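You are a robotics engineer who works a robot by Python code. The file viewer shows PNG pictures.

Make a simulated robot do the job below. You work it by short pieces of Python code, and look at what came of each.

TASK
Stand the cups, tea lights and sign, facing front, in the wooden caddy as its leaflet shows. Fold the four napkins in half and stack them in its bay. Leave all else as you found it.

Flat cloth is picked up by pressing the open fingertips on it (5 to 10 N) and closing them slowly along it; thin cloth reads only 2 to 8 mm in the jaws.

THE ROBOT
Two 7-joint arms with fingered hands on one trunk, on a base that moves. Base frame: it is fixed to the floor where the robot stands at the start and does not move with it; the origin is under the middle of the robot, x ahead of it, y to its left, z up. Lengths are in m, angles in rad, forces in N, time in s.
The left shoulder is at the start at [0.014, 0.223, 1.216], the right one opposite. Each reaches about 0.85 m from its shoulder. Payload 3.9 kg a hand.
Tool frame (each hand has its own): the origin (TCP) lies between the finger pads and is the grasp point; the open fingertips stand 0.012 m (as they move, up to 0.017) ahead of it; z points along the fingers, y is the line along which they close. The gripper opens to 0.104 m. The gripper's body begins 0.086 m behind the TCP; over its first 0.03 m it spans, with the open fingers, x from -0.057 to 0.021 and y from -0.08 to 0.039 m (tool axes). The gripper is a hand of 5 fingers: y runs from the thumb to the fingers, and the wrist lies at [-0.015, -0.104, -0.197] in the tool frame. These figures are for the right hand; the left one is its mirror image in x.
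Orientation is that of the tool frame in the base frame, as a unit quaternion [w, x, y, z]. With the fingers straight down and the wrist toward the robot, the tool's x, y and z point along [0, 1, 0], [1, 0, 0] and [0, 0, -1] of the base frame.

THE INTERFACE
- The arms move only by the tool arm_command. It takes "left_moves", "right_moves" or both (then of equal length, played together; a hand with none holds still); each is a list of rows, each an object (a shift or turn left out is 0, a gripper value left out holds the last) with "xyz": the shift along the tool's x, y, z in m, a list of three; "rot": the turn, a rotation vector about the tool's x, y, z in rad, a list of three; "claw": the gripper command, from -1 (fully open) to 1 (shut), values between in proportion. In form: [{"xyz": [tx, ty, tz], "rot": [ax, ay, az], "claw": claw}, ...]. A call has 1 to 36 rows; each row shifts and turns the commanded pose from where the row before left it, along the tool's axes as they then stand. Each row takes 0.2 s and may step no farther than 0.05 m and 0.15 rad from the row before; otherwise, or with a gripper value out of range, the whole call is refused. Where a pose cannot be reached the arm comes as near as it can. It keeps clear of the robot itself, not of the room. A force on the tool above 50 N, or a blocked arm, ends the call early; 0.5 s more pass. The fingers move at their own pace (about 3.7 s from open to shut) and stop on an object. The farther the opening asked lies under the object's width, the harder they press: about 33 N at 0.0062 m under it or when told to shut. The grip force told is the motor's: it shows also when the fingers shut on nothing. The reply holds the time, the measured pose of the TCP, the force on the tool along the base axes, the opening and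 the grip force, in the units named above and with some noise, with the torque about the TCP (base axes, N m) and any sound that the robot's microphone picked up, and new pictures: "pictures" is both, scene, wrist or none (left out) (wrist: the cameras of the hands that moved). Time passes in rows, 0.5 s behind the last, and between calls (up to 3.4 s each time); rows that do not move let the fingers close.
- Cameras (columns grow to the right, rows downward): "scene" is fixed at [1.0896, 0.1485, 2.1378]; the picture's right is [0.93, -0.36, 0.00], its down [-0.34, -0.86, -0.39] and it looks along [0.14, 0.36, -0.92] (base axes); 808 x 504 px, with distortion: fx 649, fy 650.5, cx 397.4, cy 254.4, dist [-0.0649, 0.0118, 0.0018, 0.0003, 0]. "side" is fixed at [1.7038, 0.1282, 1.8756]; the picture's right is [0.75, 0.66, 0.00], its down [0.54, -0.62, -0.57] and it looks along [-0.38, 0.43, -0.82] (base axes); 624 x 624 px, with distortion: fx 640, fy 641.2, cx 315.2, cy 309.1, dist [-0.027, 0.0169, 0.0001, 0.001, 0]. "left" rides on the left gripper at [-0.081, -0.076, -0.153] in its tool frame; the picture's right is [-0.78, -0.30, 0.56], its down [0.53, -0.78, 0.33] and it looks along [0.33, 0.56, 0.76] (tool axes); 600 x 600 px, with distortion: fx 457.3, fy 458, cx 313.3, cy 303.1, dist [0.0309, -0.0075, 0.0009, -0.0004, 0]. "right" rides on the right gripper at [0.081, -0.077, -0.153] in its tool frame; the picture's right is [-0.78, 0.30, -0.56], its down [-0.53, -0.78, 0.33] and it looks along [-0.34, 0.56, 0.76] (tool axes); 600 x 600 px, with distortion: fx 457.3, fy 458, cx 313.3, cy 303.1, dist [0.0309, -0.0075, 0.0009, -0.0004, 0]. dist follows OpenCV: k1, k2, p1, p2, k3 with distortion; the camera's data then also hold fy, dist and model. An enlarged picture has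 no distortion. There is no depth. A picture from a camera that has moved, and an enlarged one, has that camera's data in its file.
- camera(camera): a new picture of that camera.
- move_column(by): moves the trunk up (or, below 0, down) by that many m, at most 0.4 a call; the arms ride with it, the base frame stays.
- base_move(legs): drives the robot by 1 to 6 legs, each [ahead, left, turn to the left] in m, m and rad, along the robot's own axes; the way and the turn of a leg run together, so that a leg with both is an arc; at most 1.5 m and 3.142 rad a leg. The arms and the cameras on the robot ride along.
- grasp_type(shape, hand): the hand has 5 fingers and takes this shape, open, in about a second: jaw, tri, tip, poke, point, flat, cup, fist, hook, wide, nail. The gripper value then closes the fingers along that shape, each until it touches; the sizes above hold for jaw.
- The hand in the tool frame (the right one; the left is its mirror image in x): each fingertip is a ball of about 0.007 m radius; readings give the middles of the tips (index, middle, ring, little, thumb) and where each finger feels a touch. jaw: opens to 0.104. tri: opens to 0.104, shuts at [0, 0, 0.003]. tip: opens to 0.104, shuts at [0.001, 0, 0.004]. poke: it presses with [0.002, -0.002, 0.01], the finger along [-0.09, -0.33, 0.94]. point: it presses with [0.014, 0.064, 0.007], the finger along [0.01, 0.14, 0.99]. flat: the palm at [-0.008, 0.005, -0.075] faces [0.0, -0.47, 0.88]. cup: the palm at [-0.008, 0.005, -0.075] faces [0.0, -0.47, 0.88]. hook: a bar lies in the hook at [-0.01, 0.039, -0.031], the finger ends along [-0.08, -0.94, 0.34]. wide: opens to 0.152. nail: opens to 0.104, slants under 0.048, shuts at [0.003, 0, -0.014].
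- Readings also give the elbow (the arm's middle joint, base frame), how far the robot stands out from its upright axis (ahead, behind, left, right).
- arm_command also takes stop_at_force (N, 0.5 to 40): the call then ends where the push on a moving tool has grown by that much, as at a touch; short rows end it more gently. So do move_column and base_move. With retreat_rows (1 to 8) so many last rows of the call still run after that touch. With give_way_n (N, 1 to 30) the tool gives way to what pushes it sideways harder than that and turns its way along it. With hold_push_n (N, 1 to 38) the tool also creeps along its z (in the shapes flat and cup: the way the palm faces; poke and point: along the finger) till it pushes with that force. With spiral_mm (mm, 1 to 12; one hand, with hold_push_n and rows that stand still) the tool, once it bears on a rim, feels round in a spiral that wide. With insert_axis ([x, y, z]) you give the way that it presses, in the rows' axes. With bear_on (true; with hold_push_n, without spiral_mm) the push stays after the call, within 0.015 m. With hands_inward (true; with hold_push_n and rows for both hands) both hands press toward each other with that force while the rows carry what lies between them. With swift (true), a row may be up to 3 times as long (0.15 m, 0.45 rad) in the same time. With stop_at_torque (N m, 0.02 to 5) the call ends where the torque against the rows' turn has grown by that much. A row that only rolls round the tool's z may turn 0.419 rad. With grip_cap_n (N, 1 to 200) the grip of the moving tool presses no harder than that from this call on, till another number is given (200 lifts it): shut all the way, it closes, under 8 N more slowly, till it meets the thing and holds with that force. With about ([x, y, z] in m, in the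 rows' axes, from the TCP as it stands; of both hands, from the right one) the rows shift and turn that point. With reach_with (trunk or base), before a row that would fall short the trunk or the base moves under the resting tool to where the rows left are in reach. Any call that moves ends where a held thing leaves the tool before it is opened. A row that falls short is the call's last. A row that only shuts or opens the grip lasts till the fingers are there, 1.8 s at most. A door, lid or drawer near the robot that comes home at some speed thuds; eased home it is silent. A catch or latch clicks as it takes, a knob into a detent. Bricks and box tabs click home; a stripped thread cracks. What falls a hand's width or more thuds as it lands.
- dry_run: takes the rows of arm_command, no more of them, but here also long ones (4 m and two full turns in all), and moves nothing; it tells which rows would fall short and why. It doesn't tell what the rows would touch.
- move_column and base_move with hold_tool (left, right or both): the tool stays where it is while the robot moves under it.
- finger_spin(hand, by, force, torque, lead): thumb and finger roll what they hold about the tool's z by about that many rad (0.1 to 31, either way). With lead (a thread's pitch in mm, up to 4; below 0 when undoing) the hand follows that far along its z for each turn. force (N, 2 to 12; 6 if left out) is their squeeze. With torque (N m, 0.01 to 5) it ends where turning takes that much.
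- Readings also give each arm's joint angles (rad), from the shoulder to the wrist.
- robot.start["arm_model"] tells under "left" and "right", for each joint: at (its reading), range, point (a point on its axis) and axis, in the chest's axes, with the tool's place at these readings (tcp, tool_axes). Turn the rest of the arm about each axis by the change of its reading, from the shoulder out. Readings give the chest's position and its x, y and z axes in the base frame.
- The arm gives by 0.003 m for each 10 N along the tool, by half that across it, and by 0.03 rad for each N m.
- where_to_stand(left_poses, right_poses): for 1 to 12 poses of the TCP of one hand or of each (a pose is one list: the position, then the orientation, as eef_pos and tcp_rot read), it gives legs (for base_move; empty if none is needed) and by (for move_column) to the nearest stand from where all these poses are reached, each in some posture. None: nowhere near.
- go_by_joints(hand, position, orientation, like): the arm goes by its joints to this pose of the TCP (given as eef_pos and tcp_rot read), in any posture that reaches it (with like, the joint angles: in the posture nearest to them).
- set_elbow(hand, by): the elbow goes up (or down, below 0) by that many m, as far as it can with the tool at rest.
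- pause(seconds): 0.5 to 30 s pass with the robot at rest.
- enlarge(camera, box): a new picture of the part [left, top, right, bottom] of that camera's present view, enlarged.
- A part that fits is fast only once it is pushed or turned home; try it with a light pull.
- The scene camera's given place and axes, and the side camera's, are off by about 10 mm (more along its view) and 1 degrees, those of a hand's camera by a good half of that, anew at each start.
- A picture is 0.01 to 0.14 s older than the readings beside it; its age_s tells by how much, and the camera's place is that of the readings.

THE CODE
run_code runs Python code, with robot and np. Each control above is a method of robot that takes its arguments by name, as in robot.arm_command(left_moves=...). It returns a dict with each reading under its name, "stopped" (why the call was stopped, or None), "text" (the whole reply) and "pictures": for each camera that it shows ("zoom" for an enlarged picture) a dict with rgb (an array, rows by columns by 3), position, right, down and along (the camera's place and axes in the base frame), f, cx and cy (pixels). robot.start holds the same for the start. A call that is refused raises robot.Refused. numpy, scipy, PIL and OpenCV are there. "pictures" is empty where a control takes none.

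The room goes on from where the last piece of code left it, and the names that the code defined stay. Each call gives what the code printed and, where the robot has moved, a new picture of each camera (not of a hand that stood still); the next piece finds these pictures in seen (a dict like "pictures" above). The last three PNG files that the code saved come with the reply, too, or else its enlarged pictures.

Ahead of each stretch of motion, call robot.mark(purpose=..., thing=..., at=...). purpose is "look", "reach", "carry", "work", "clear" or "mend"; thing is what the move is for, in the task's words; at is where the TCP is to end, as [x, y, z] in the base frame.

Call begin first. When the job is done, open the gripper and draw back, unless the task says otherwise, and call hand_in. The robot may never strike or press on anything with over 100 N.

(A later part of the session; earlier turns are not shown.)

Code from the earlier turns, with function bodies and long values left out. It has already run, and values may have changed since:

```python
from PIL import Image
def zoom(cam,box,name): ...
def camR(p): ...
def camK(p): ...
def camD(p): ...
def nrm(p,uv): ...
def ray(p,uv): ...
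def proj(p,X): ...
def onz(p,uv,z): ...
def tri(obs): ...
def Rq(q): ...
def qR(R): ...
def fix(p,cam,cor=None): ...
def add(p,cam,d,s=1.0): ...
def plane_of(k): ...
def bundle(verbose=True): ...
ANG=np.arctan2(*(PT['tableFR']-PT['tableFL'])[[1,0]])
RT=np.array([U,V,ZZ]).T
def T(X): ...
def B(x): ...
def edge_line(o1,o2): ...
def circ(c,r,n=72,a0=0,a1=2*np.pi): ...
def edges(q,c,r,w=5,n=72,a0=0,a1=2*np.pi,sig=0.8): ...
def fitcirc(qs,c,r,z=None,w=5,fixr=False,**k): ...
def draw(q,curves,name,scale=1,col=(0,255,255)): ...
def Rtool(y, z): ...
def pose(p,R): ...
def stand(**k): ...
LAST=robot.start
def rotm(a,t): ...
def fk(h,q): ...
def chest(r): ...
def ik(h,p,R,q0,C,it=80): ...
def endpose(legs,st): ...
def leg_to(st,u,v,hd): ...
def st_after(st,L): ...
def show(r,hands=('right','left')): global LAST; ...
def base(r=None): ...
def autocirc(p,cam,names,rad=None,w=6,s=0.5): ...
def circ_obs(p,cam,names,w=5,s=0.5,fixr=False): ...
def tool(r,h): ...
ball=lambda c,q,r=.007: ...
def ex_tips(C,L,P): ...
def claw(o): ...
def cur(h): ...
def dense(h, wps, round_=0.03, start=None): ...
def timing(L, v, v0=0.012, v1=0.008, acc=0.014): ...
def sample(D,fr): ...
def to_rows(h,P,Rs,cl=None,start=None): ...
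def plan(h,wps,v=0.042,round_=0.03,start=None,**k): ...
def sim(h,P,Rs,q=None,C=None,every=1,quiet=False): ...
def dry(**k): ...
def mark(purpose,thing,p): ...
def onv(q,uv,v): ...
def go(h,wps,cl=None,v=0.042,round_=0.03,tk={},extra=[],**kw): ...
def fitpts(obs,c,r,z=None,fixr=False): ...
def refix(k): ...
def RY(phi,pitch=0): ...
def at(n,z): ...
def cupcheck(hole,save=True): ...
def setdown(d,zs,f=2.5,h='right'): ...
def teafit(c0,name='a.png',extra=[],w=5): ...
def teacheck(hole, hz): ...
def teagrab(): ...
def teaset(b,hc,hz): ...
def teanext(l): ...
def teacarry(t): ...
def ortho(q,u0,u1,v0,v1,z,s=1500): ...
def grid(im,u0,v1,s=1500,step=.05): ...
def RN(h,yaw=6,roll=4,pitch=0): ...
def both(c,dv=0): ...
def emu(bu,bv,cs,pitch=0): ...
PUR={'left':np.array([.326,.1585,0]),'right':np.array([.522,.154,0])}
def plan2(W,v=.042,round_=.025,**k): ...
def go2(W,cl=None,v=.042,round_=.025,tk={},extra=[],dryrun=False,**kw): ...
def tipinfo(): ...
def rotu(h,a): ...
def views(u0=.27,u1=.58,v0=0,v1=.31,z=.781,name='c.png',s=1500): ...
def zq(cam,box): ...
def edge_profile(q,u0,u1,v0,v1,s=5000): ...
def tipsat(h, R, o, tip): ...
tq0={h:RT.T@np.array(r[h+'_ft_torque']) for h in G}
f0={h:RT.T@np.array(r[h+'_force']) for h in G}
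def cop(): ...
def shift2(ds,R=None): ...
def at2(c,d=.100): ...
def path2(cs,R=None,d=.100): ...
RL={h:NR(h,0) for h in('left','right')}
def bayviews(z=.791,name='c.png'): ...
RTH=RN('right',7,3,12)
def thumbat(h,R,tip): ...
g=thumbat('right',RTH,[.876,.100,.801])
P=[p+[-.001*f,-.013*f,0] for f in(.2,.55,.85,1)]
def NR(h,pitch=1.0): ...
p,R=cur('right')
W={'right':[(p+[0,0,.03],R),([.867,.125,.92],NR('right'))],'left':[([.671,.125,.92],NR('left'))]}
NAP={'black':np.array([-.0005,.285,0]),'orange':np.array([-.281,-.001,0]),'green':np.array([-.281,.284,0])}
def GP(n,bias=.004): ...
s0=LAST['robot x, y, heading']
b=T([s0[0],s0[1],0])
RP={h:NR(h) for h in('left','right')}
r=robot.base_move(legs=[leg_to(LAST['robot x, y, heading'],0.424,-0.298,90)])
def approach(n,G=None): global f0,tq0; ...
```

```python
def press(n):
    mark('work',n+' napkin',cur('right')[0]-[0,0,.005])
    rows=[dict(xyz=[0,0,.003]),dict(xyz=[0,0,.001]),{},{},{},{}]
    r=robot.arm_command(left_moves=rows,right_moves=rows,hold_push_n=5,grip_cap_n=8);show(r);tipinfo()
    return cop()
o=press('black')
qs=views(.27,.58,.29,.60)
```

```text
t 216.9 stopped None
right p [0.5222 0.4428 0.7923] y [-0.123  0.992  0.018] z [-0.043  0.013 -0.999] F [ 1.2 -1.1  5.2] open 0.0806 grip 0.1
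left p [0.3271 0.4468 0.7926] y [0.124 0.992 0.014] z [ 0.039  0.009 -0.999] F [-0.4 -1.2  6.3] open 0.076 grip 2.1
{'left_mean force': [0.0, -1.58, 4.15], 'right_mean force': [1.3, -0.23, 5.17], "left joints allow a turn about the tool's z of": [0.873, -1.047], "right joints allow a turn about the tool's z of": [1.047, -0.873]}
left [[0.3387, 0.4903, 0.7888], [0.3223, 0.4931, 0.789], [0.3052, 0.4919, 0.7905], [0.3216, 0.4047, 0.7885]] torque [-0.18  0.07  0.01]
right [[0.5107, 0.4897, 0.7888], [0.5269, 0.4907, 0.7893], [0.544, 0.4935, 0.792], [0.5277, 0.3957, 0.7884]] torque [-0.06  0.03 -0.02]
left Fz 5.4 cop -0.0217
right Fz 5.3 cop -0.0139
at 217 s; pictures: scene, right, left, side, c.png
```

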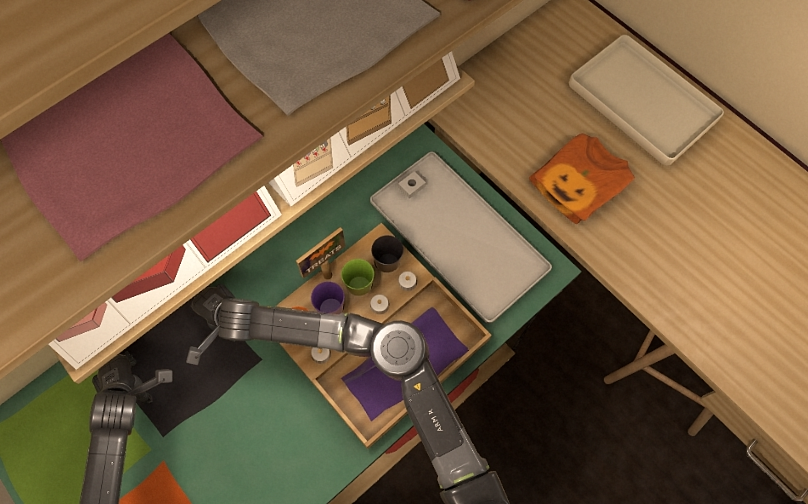

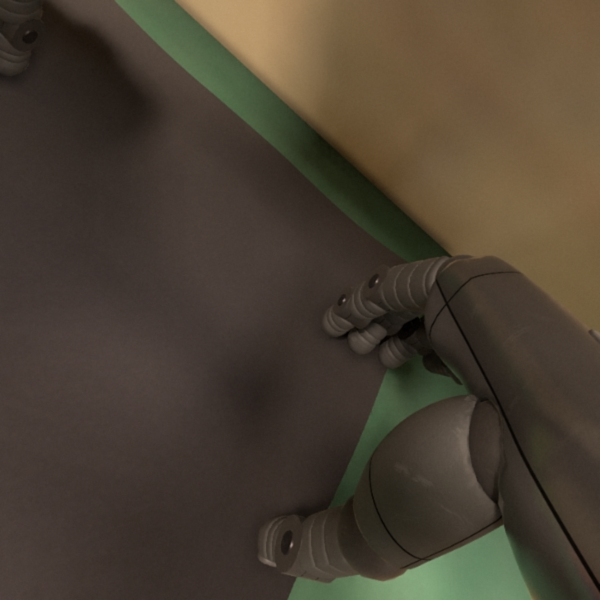

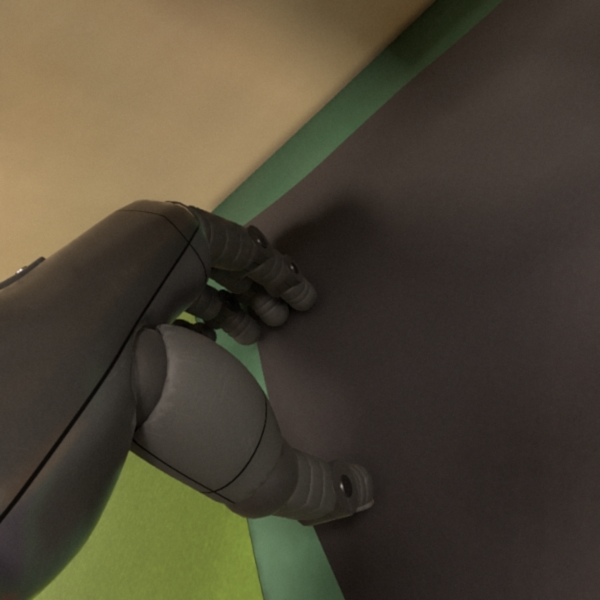

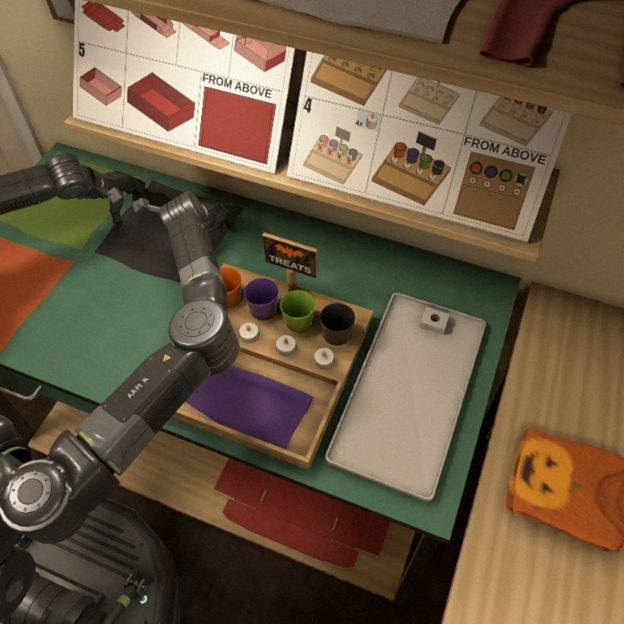

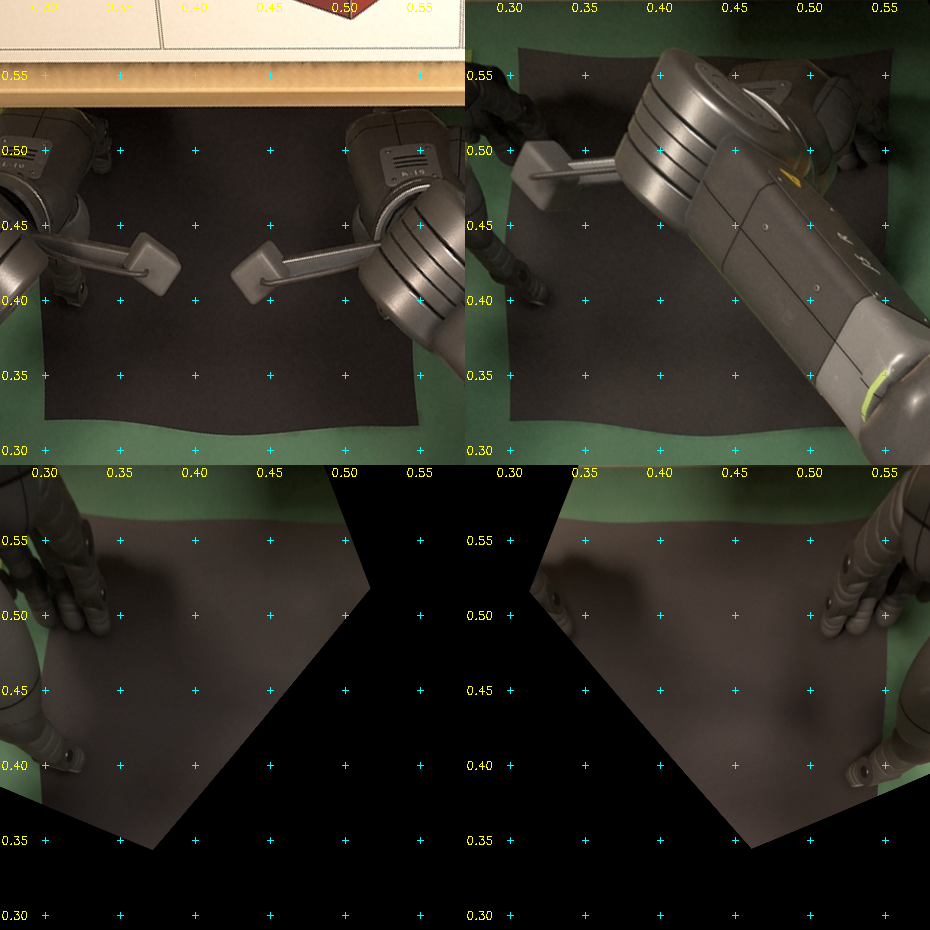

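```python
def shut(o):
    mv={h+'_moves':[dict(rot=rotu(h,float(np.clip(.3*o[h],-.015,.015)))),{},dict(claw=1)]+[{}]*6 for h in o}
    r=robot.arm_command(**mv,hold_push_n=5,grip_cap_n=8);show(r);tipinfo()
shut(o)
qs=views(.27,.58,.29,.60)
```

```text
t 222.3 stopped None
right p [0.5211 0.4428 0.7927] y [-0.124  0.992  0.018] z [-0.043  0.013 -0.999] F [ 0.6 -1.7  3.9] open 0.0023 grip 8.2
left p [0.3269 0.4485 0.7916] y [0.126 0.992 0.02 ] z [ 0.039  0.016 -0.999] F [0.4 1.4 5.6] open 0.0141 grip 7.9
{'left_mean force': [0.16, 0.36, 4.8], 'right_mean force': [0.42, -0.28, 5.04], "left joints allow a turn about the tool's z of": [0.873, -1.047], "right joints allow a turn about the tool's z of": [1.047, -0.873]}
left [[0.3326, 0.4592, 0.7888], [0.3171, 0.4622, 0.7883], [0.3009, 0.4609, 0.7913], [0.3279, 0.4438, 0.7918]] torque [ 0.08  0.07 -0.03]
right [[0.5144, 0.4384, 0.7908], [0.5306, 0.4453, 0.7895], [0.548, 0.4462, 0.7906], [0.5225, 0.4232, 0.7901]] torque [-0.04  0.04  0.01]
at 222 s; pictures: scene, right, left, side, c.png
```

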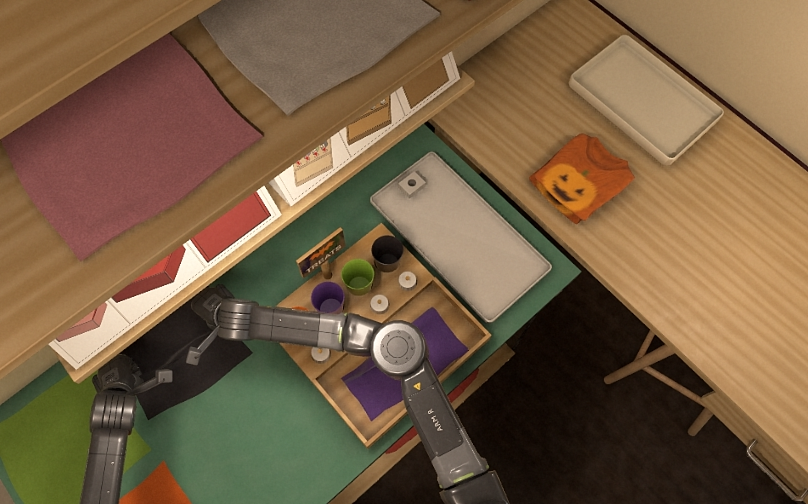

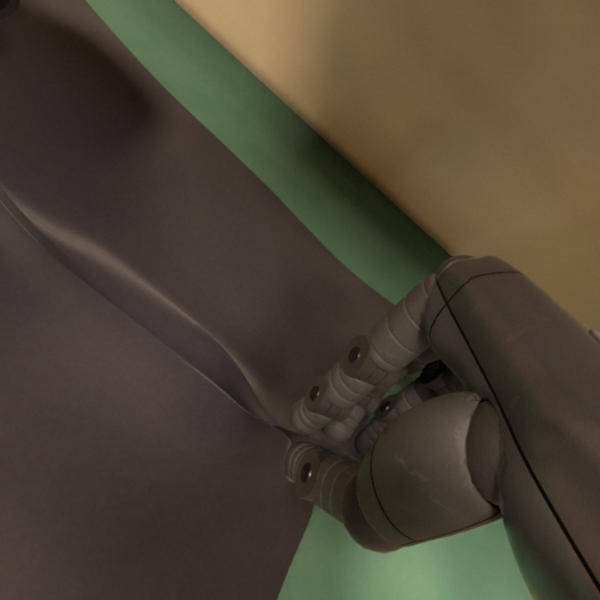

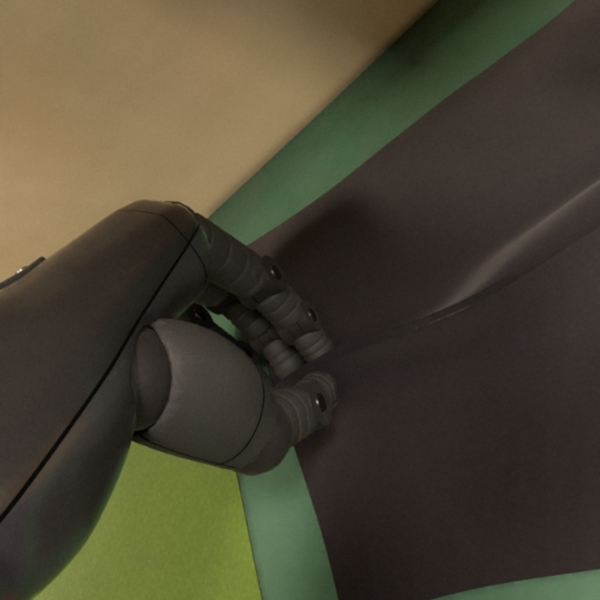

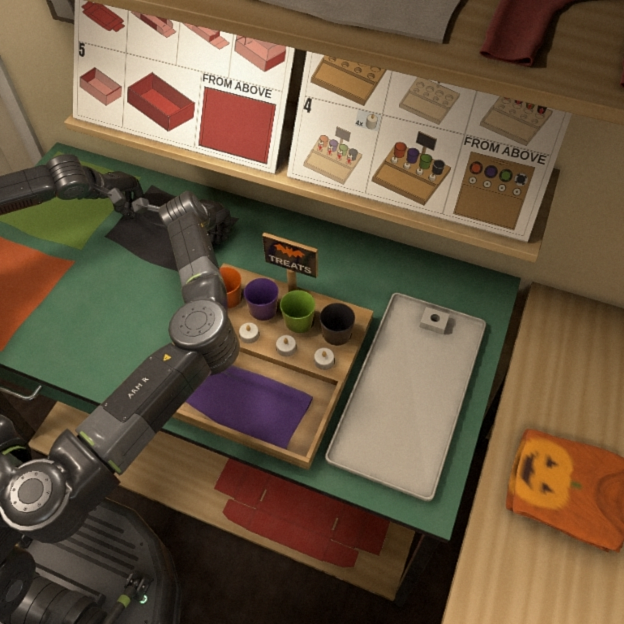

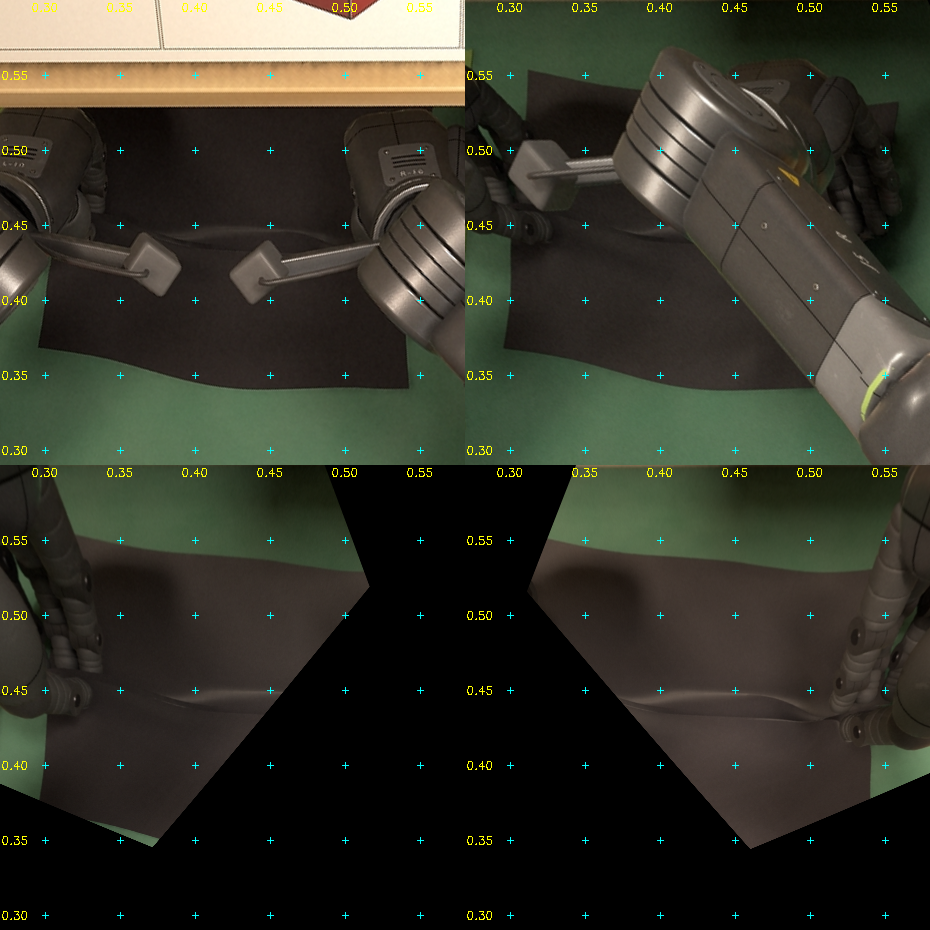

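```python
def bright(p,name,g=2.2): Image.fromarray(np.clip(255*(p['rgb']/255.)**.8*g*.7,0,255).astype('u1')).save(name)
bright(zoom('left',[240,290,440,460],'a.png'),'a.png');bright(zoom('right',[210,340,400,520],'b.png'),'b.png');bright(zoom('side',[105,180,185,250],'c.png'),'c.png')
print(LAST['left_fingertips'])
```

```text
[[-0.0042, 0.0112, 0.0032], [0.0116, 0.0123, 0.0031], [0.0273, 0.009, -0.0005], [0.0431, 0.0109, -0.0126], [-0.0016, -0.0046, -0.0002]]
at 222 s; pictures: a.png, b.png, c.png
```

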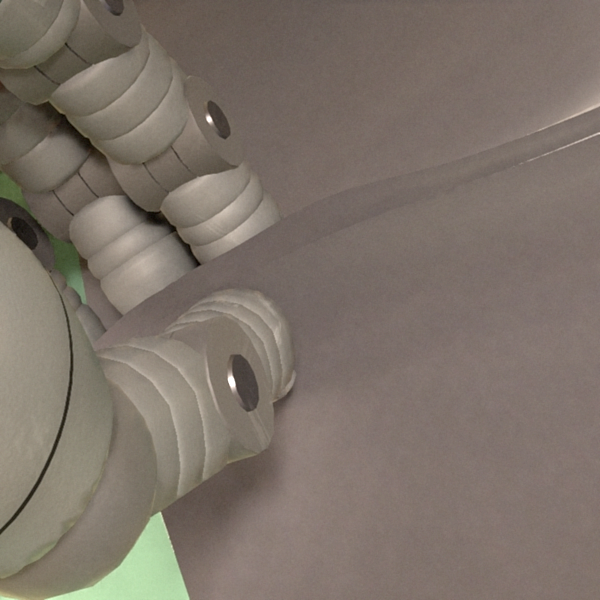

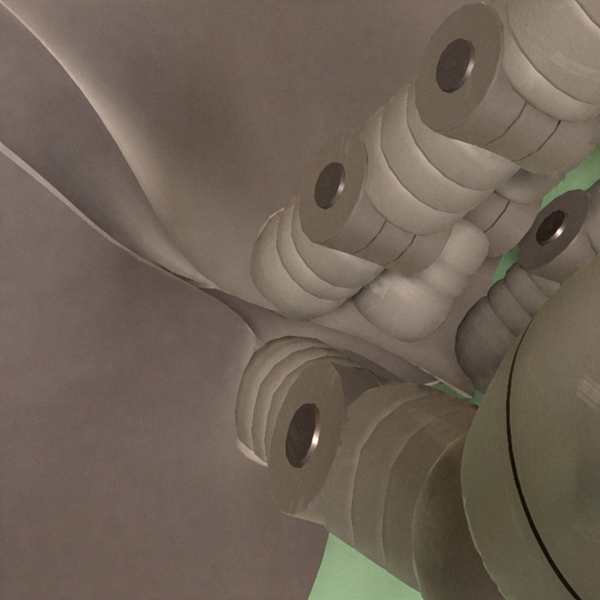

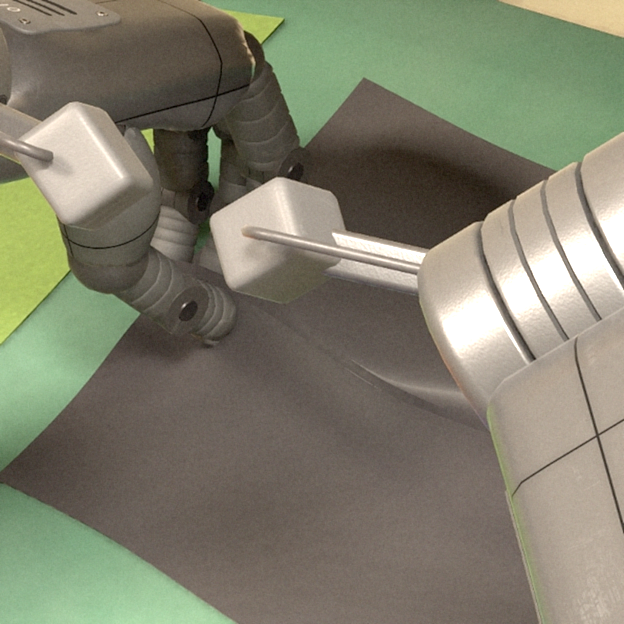

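```python
def pinchpt(h):
    t=np.array(LAST[h+'_fingertips']);return (t[0]+t[4])/2
def pinchpath(cs,d,R=RL):
    W={}
    for h,s in(('left',-1),('right',1)):
        off=RT.T@R[h]@pinchpt(h);off[2]=0
        W[h]=[(np.array(c)+[s*d,0,0]-off,R[h]) for c in cs]
    return W
def span():
    P={h:cur(h)[0]+RT.T@cur(h)[1]@pinchpt(h) for h in('left','right')};return (P['left']+P['right'])/2,np.linalg.norm(P['left']-P['right'])/2
RL={h:NR(h,0) for h in('left','right')}
mark('carry','black napkin',[.866,.165,.818])
c0,dd=span();dd+=.0025;print(c0,dd)
W=pinchpath([[.424,c0[1]-.025,.825],[.424,.34,.92],[.424,.25,.945],[.424,.15,.945]],dd)
t=go2(W,dryrun=True,v=.03);assert t==['every row is in reach']
r=go2(W,v=.03,round_=.02,tk=dict(v0=.003,v1=.008,acc=.005),grip_cap_n=10);tipinfo()
```

```text
[0.4243 0.4411 0.7904] 0.09716643923351771
14 ['every row is in reach']
t 226.5 stopped None
right p [0.5235 0.1628 0.9436] y [-0.119  0.993 -0.004] z [-0.053 -0.01  -0.999] F [-0.2 -0.  -0.3] open 0.0008 grip 10.1
left p [0.3238 0.1472 0.9451] y [ 0.114  0.993 -0.004] z [ 0.057 -0.011 -0.998] F [ 0.2 -0.3  0.5] open 0.0095 grip 9.9
{"left joints allow a turn about the tool's z of": [3.84, -2.443], "right joints allow a turn about the tool's z of": [2.443, -3.84]}
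left [[0.3318, 0.1556, 0.9424], [0.3129, 0.1587, 0.9413], [0.2975, 0.1575, 0.9439], [0.3246, 0.143, 0.9434]] torque [ 0.01  0.02 -0.01]
right [[0.5171, 0.1609, 0.9415], [0.5337, 0.1649, 0.9388], [0.5504, 0.166, 0.9411], [0.5247, 0.1485, 0.9419]] torque [ 0.03  0.05 -0.02]
at 227 s; pictures: scene, right, left, side
```

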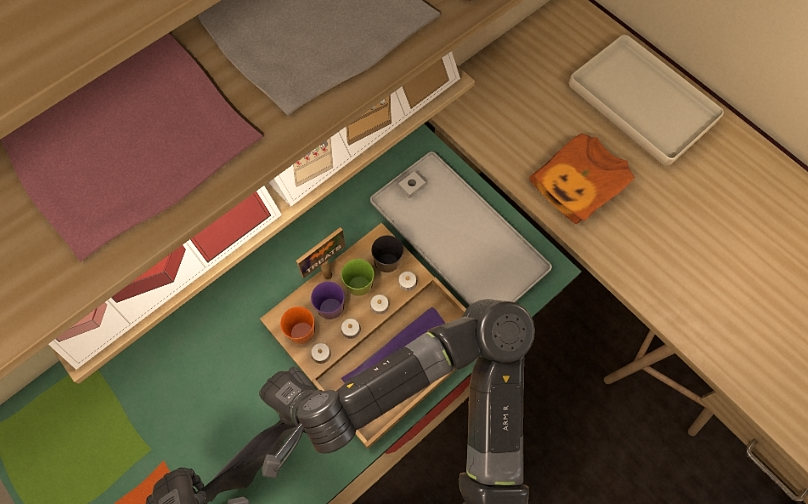

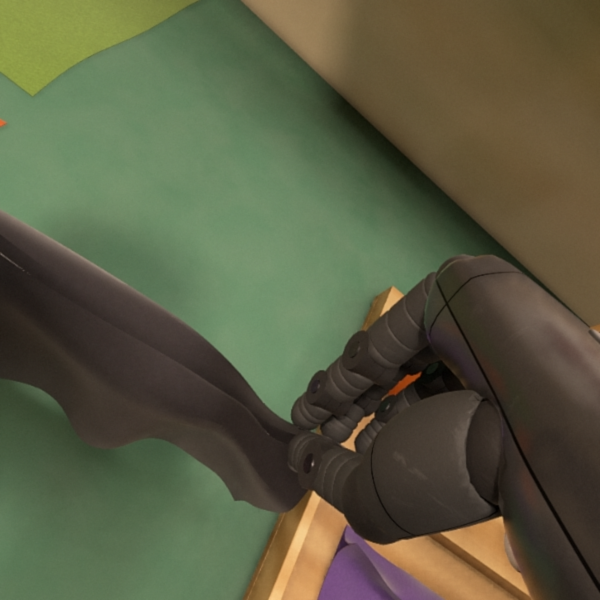

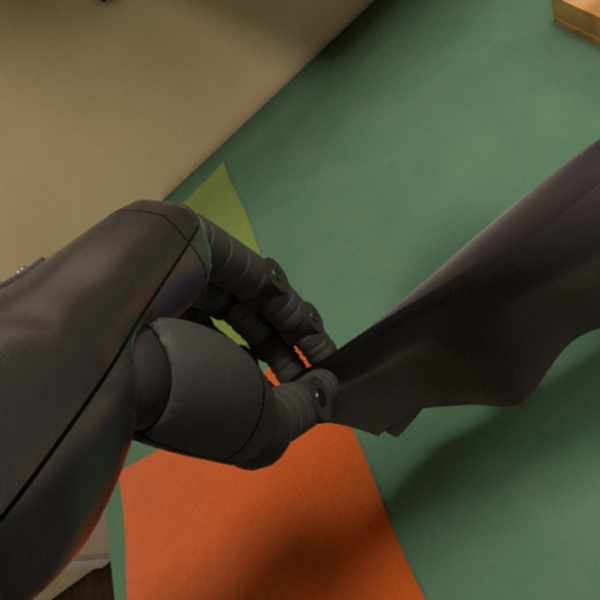

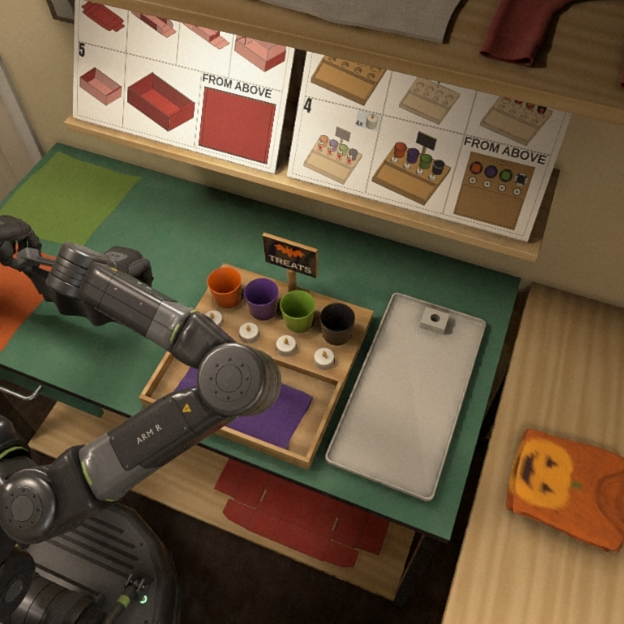

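```python
def drive(u,v):
    c=T(LAST['chest position']);ax=np.array(LAST['chest axes'])@RT;hd=np.arctan2(-ax[1][0],ax[1][1])
    b=B([c[0]-.039*np.cos(hd),c[1]-.039*np.sin(hd),0])
    r=robot.base_move(legs=[leg_to([b[0],b[1],hd+ANG],u,v,90)]);show(r);base()
drive(.769,-.47)
def lay1(z):
    W=pinchpath([[.769,-.022,.885],[.769,.02,.862],[.769,.08,.848+.3*z],[.769,.135,.824+z]],dd)
    t=go2(W,dryrun=True,v=.02);assert t==['every row is in reach']
    r=go2(W,v=.02,round_=.02,tk=dict(v0=.006,v1=.005,acc=.005))
    return bayviews(.793+z)
qs=lay1(.005)
```

```text
t 229.5 stopped None
right p [ 0.8654 -0.0093  0.9427] y [-0.115  0.993 -0.004] z [-0.051 -0.01  -0.999] F [-0.2 -0.2 -0.1] open 0.0008 grip 10.3
left p [ 0.6657 -0.0235  0.9436] y [ 0.119  0.993 -0.007] z [ 0.058 -0.014 -0.998] F [ 0.4 -0.4  0.6] open 0.0095 grip 9.9
base [ 0.7605 -0.4731] 90.06272932082524 chest [ 0.7637 -0.4314  1.004 ] [[0.001, 0.969, -0.248], [-1.0, 0.001, -0.001], [-0.001, 0.248, 0.969]] [0.51, 0.44, 0.5, 0.5] [-0.127, 0.264]
13 ['every row is in reach']
t 234.0 stopped None
right p [0.8698 0.1422 0.8293] y [-0.123  0.992  0.002] z [-0.053 -0.004 -0.999] F [-0.2 -0.3 -0.1] open 0.0008 grip 9.5
left p [0.6695 0.1322 0.8297] y [ 0.12   0.993 -0.001] z [ 0.05  -0.007 -0.999] F [ 0.2 -0.6  0.5] open 0.0095 grip 10.2
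{"left joints allow a turn about the tool's z of": [2.443, -2.269], "right joints allow a turn about the tool's z of": [2.269, -2.269]}
at 234 s; pictures: scene, right, left, side, c.png
```

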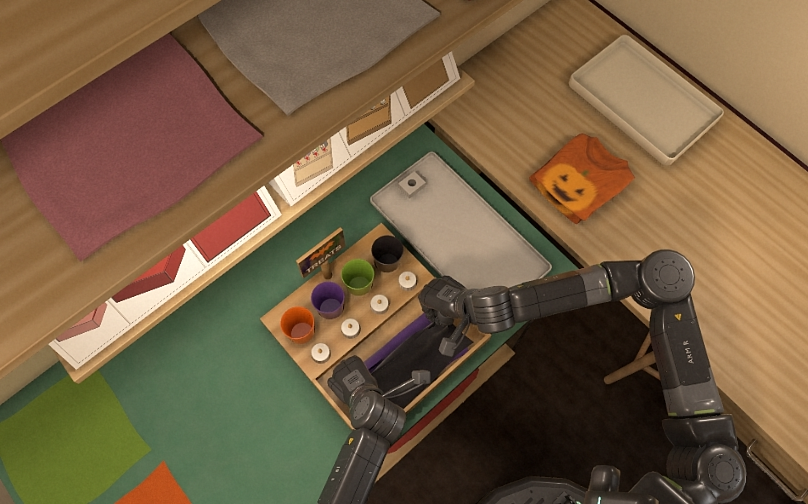

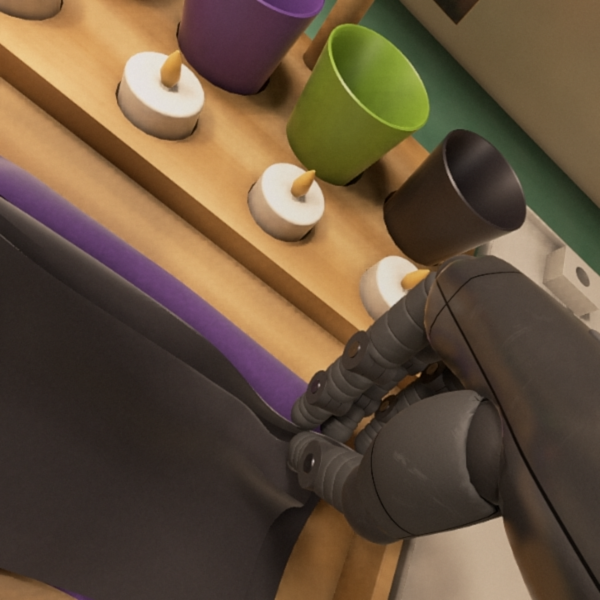

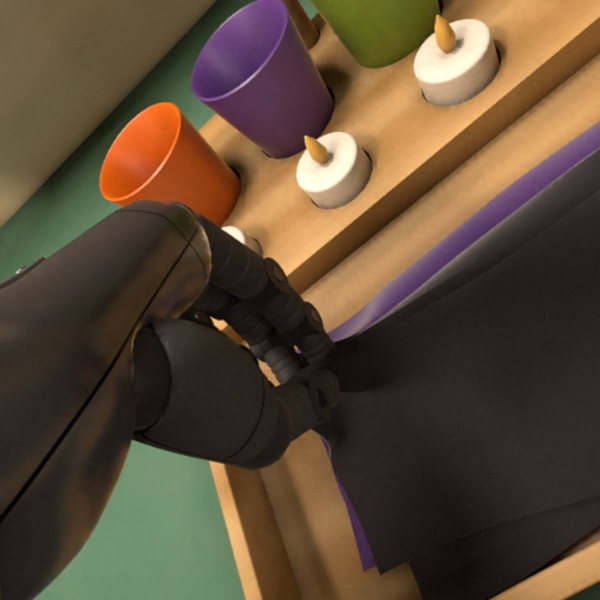

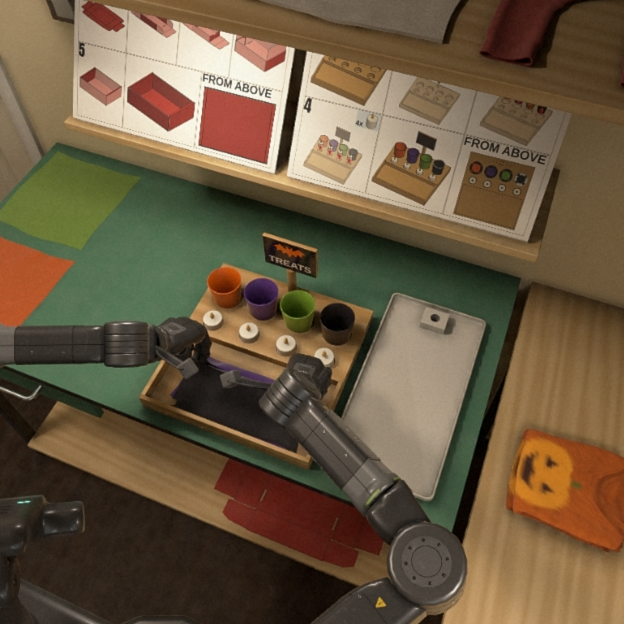

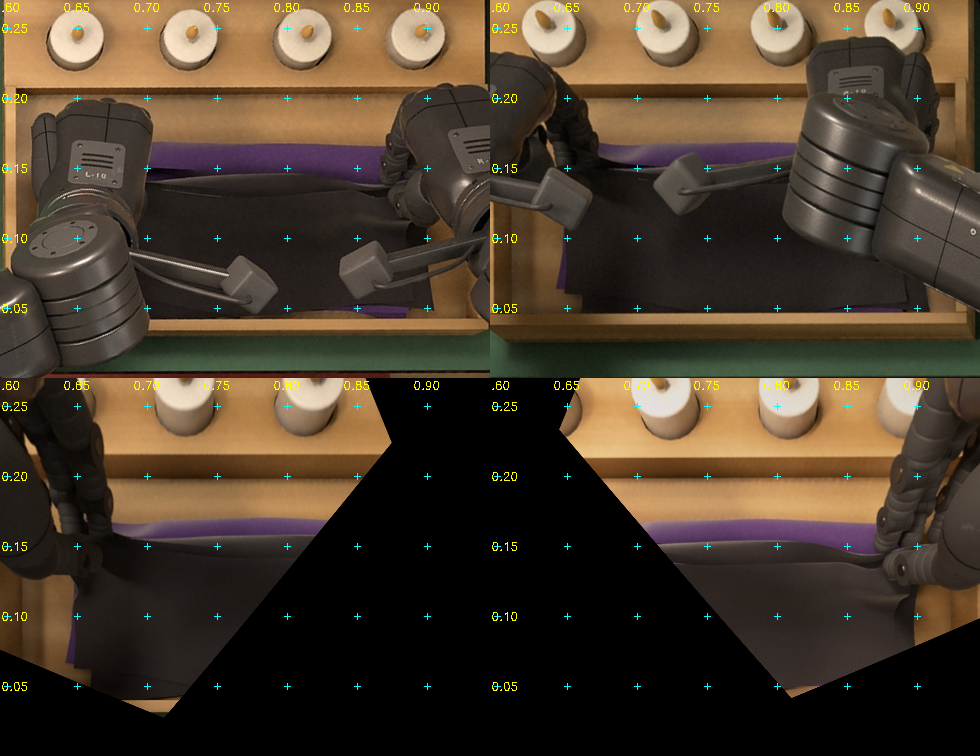

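```python
def lay2(n,dv,z,du=0):
    W={h:[(cur(h)[0]*[1,1,0]+[du,dv[i],z],RL[h])] for i,h in enumerate(('left','right'))}
    r=go2(W,v=.01,tk=dict(v0=.005,v1=.003,acc=.004))
    mark('clear',n+' napkin',cur('right')[0]+[0,.005,.06])
    rows=[dict(claw=claw(.028))]
    r=robot.arm_command(left_moves=rows,right_moves=rows);show(r)
    r=go2(shift2([[0,.005,.024],[0,.003,.055]],RL),v=.015,round_=.01,tk=dict(v0=.005,v1=.008,acc=.005))
lay2('black',(.026,.020),.817,-.003)
qs=bayviews(.797)
bright(qs[0],'a.png',1.8)
```

```text
t 235.6 stopped None
right p [0.8663 0.1623 0.8168] y [-0.123  0.992 -0.001] z [-0.041 -0.006 -0.999] F [-0.3 -0.3 -0.1] open 0.0008 grip 9.5
left p [0.666  0.1586 0.8172] y [0.12  0.993 0.001] z [ 0.044 -0.004 -0.999] F [ 0.8 -0.6  0.9] open 0.0095 grip 10.3
{"left joints allow a turn about the tool's z of": [2.094, -2.094], "right joints allow a turn about the tool's z of": [2.094, -1.92]}
t 236.7 stopped None
right p [0.8665 0.1623 0.8168] y [-0.123  0.992 -0.001] z [-0.041 -0.006 -0.999] F [ 0.1 -0.3 -0.1] open 0.0266 grip 0.0
left p [0.6656 0.1586 0.8171] y [0.12  0.993 0.001] z [ 0.044 -0.004 -0.999] F [ 0.1 -0.6  0.9] open 0.0262 grip 0.1
{'left_mean force': [0.51, -0.25, 0.91], 'right_mean force': [0.09, -0.22, -0.12], "left joints allow a turn about the tool's z of": [2.094, -2.094], "right joints allow a turn about the tool's z of": [2.094, -1.92]}
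t 238.6 stopped None
right p [0.8667 0.1651 0.8723] y [-0.123  0.992  0.001] z [-0.041 -0.004 -0.999] F [ 0.3 -0.2 -0.2] open 0.0266 grip 0.0
left p [0.6663 0.1611 0.872 ] y [ 0.126  0.992 -0.001] z [ 0.032 -0.005 -0.999] F [ 0.2 -0.6  0.6] open 0.0262 grip 0.0
{"left joints allow a turn about the tool's z of": [1.92, -1.92], "right joints allow a turn about the tool's z of": [1.92, -1.92]}
at 239 s; pictures: scene, right, left, side, c.png, a.png
```

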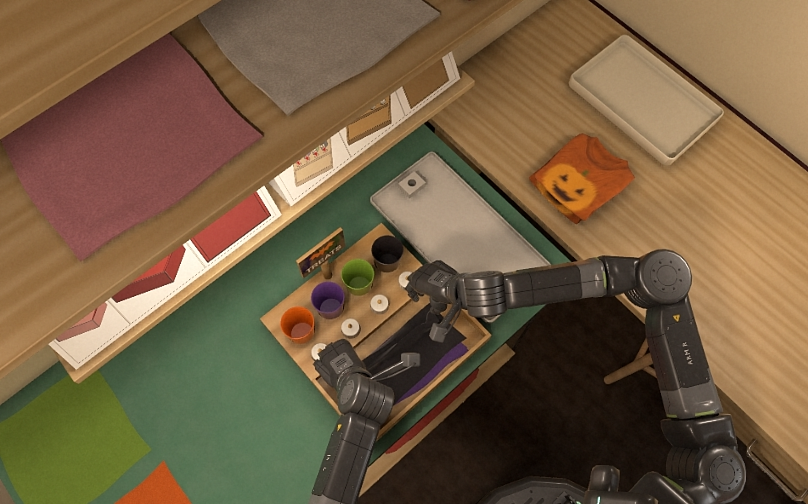

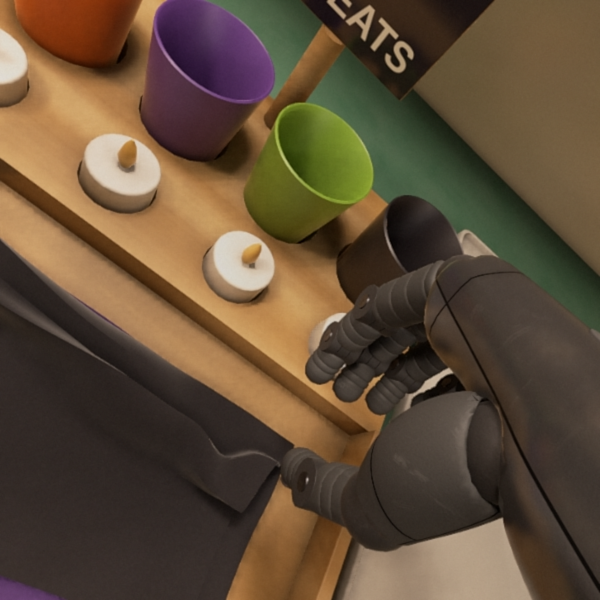

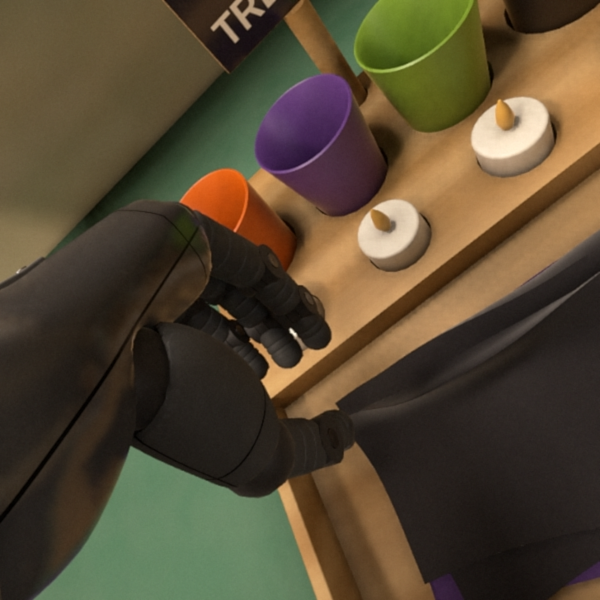

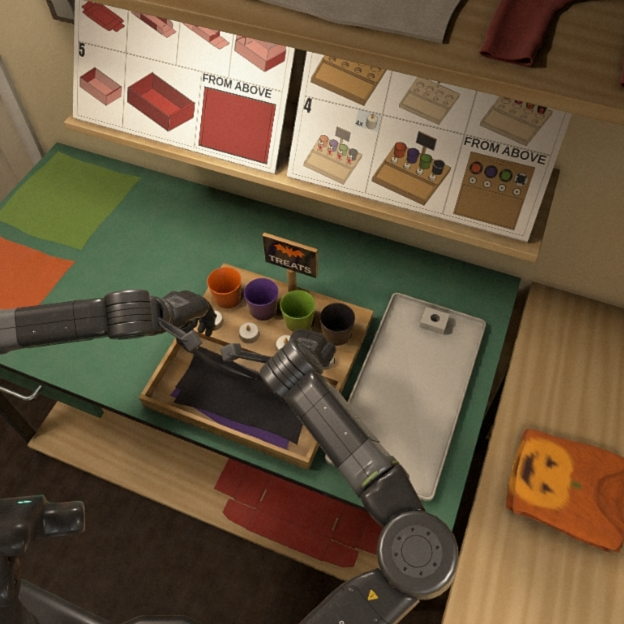

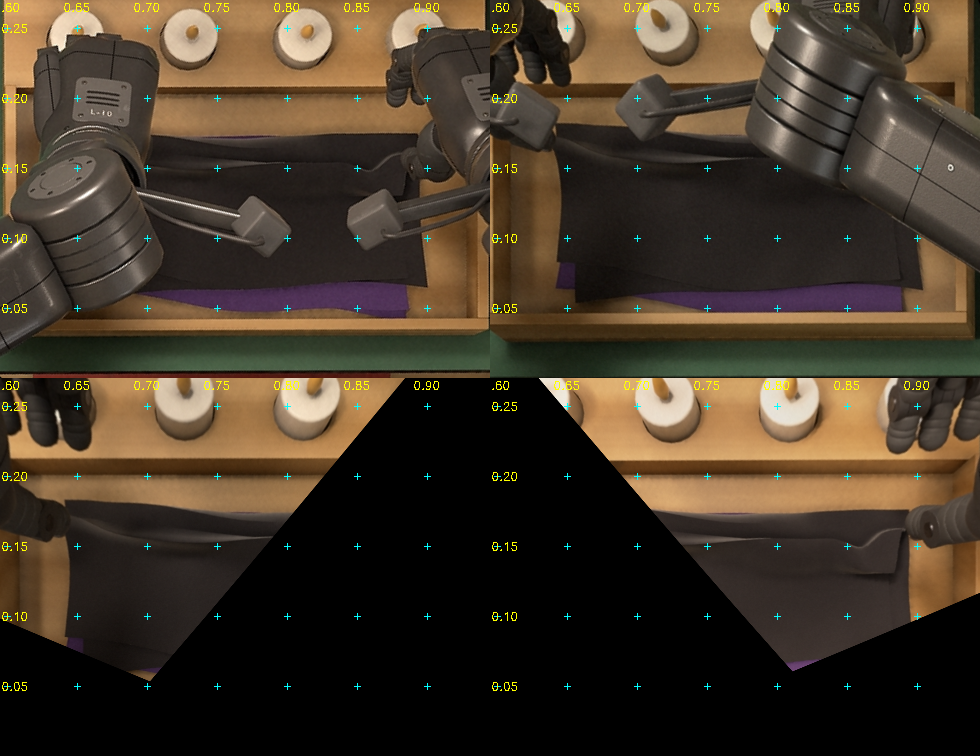

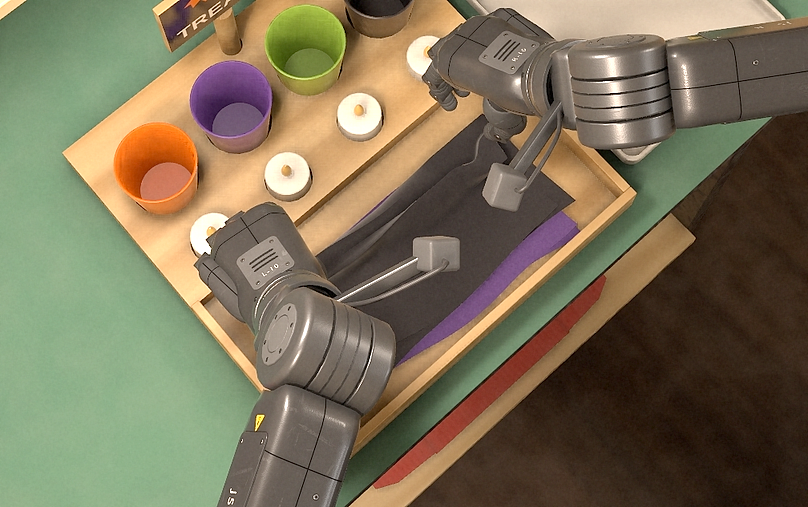

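```python
RT2={h:RN(h,7,3,12) for h in('left','right')}
def thumbs_down(n,tips):
    g={h:thumbat(h,RT2[h],tips[h]) for h in tips};mark('work',n+' napkin',g['right']+[0,-.02,-.003])
    W={h:[(g[h]+[0,0,.02],RT2[h]),(g[h],RT2[h])] for h in g}
    t=go2(W,dryrun=True,round_=.015);assert t==['every row is in reach']
    go2(W,v=.025,round_=.015,tk=dict(v0=.008,v1=.003,acc=.008))
def thumbs_drag(ds,pre=True,f=2.0):
    mv={};n=max(3,int(np.ceil(max(np.linalg.norm(d) for d in ds.values())/.005))+1);fr=(1-np.cos(np.pi*np.arange(1,n+1)/n))/2
    for h,d in ds.items():
        p,R=cur(h);z=-.003 if pre else 0
        P=([p+[0,0,-.002]]+[p+[0,0,z]]*3 if pre else [])+[p+[d[0]*k,d[1]*k,z] for k in fr]
        mv[h+'_moves']=to_rows(h,P,[R]*len(P))
    r=robot.arm_command(**mv,hold_push_n=f);show(r);tipinfo()
thumbs_down('black',{'left':[.664,.103,.807],'right':[.866,.098,.807]})
thumbs_drag({'left':(.004,-.018),'right':(.004,-.008)})
qs=bayviews(.797)
```

```text
5 ['every row is in reach']
t 240.5 stopped None
right p [0.8644 0.1195 0.8142] y [-0.103  0.973  0.204] z [-0.07   0.198 -0.978] F [ 0.1 -0.3 -0.2] open 0.0266 grip 0.1
left p [0.666  0.1238 0.8145] y [0.107 0.971 0.212] z [ 0.08   0.204 -0.976] F [ 0.1 -0.3  1. ] open 0.0262 grip 0.1
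{"left joints allow a turn about the tool's z of": [0.698, -2.094], "right joints allow a turn about the tool's z of": [2.094, -0.698]}
t 242.9 stopped None
right p [0.8676 0.1131 0.8061] y [-0.103  0.973  0.204] z [-0.07   0.198 -0.978] F [-0.7  1.2  3.2] open 0.0289 grip 0.1
left p [0.6698 0.1062 0.8086] y [0.109 0.971 0.212] z [ 0.08   0.204 -0.976] F [-0.1 -0.4  0.8] open 0.0262 grip 0.0
{"left joints allow a turn about the tool's z of": [0.698, -1.92], "right joints allow a turn about the tool's z of": [1.92, -0.698]}
left [[0.6783, 0.1265, 0.8094], [0.662, 0.1285, 0.8081], [0.6445, 0.1319, 0.8114], [0.6678, 0.0857, 0.801]] torque [-0.02  0.03  0.  ]
right [[0.8598, 0.1331, 0.8067], [0.876, 0.1362, 0.8065], [0.8921, 0.1377, 0.809], [0.8699, 0.0946, 0.8003]] torque [-0.01  0.06 -0.02]
at 243 s; pictures: scene, right, left, side, c.png
```

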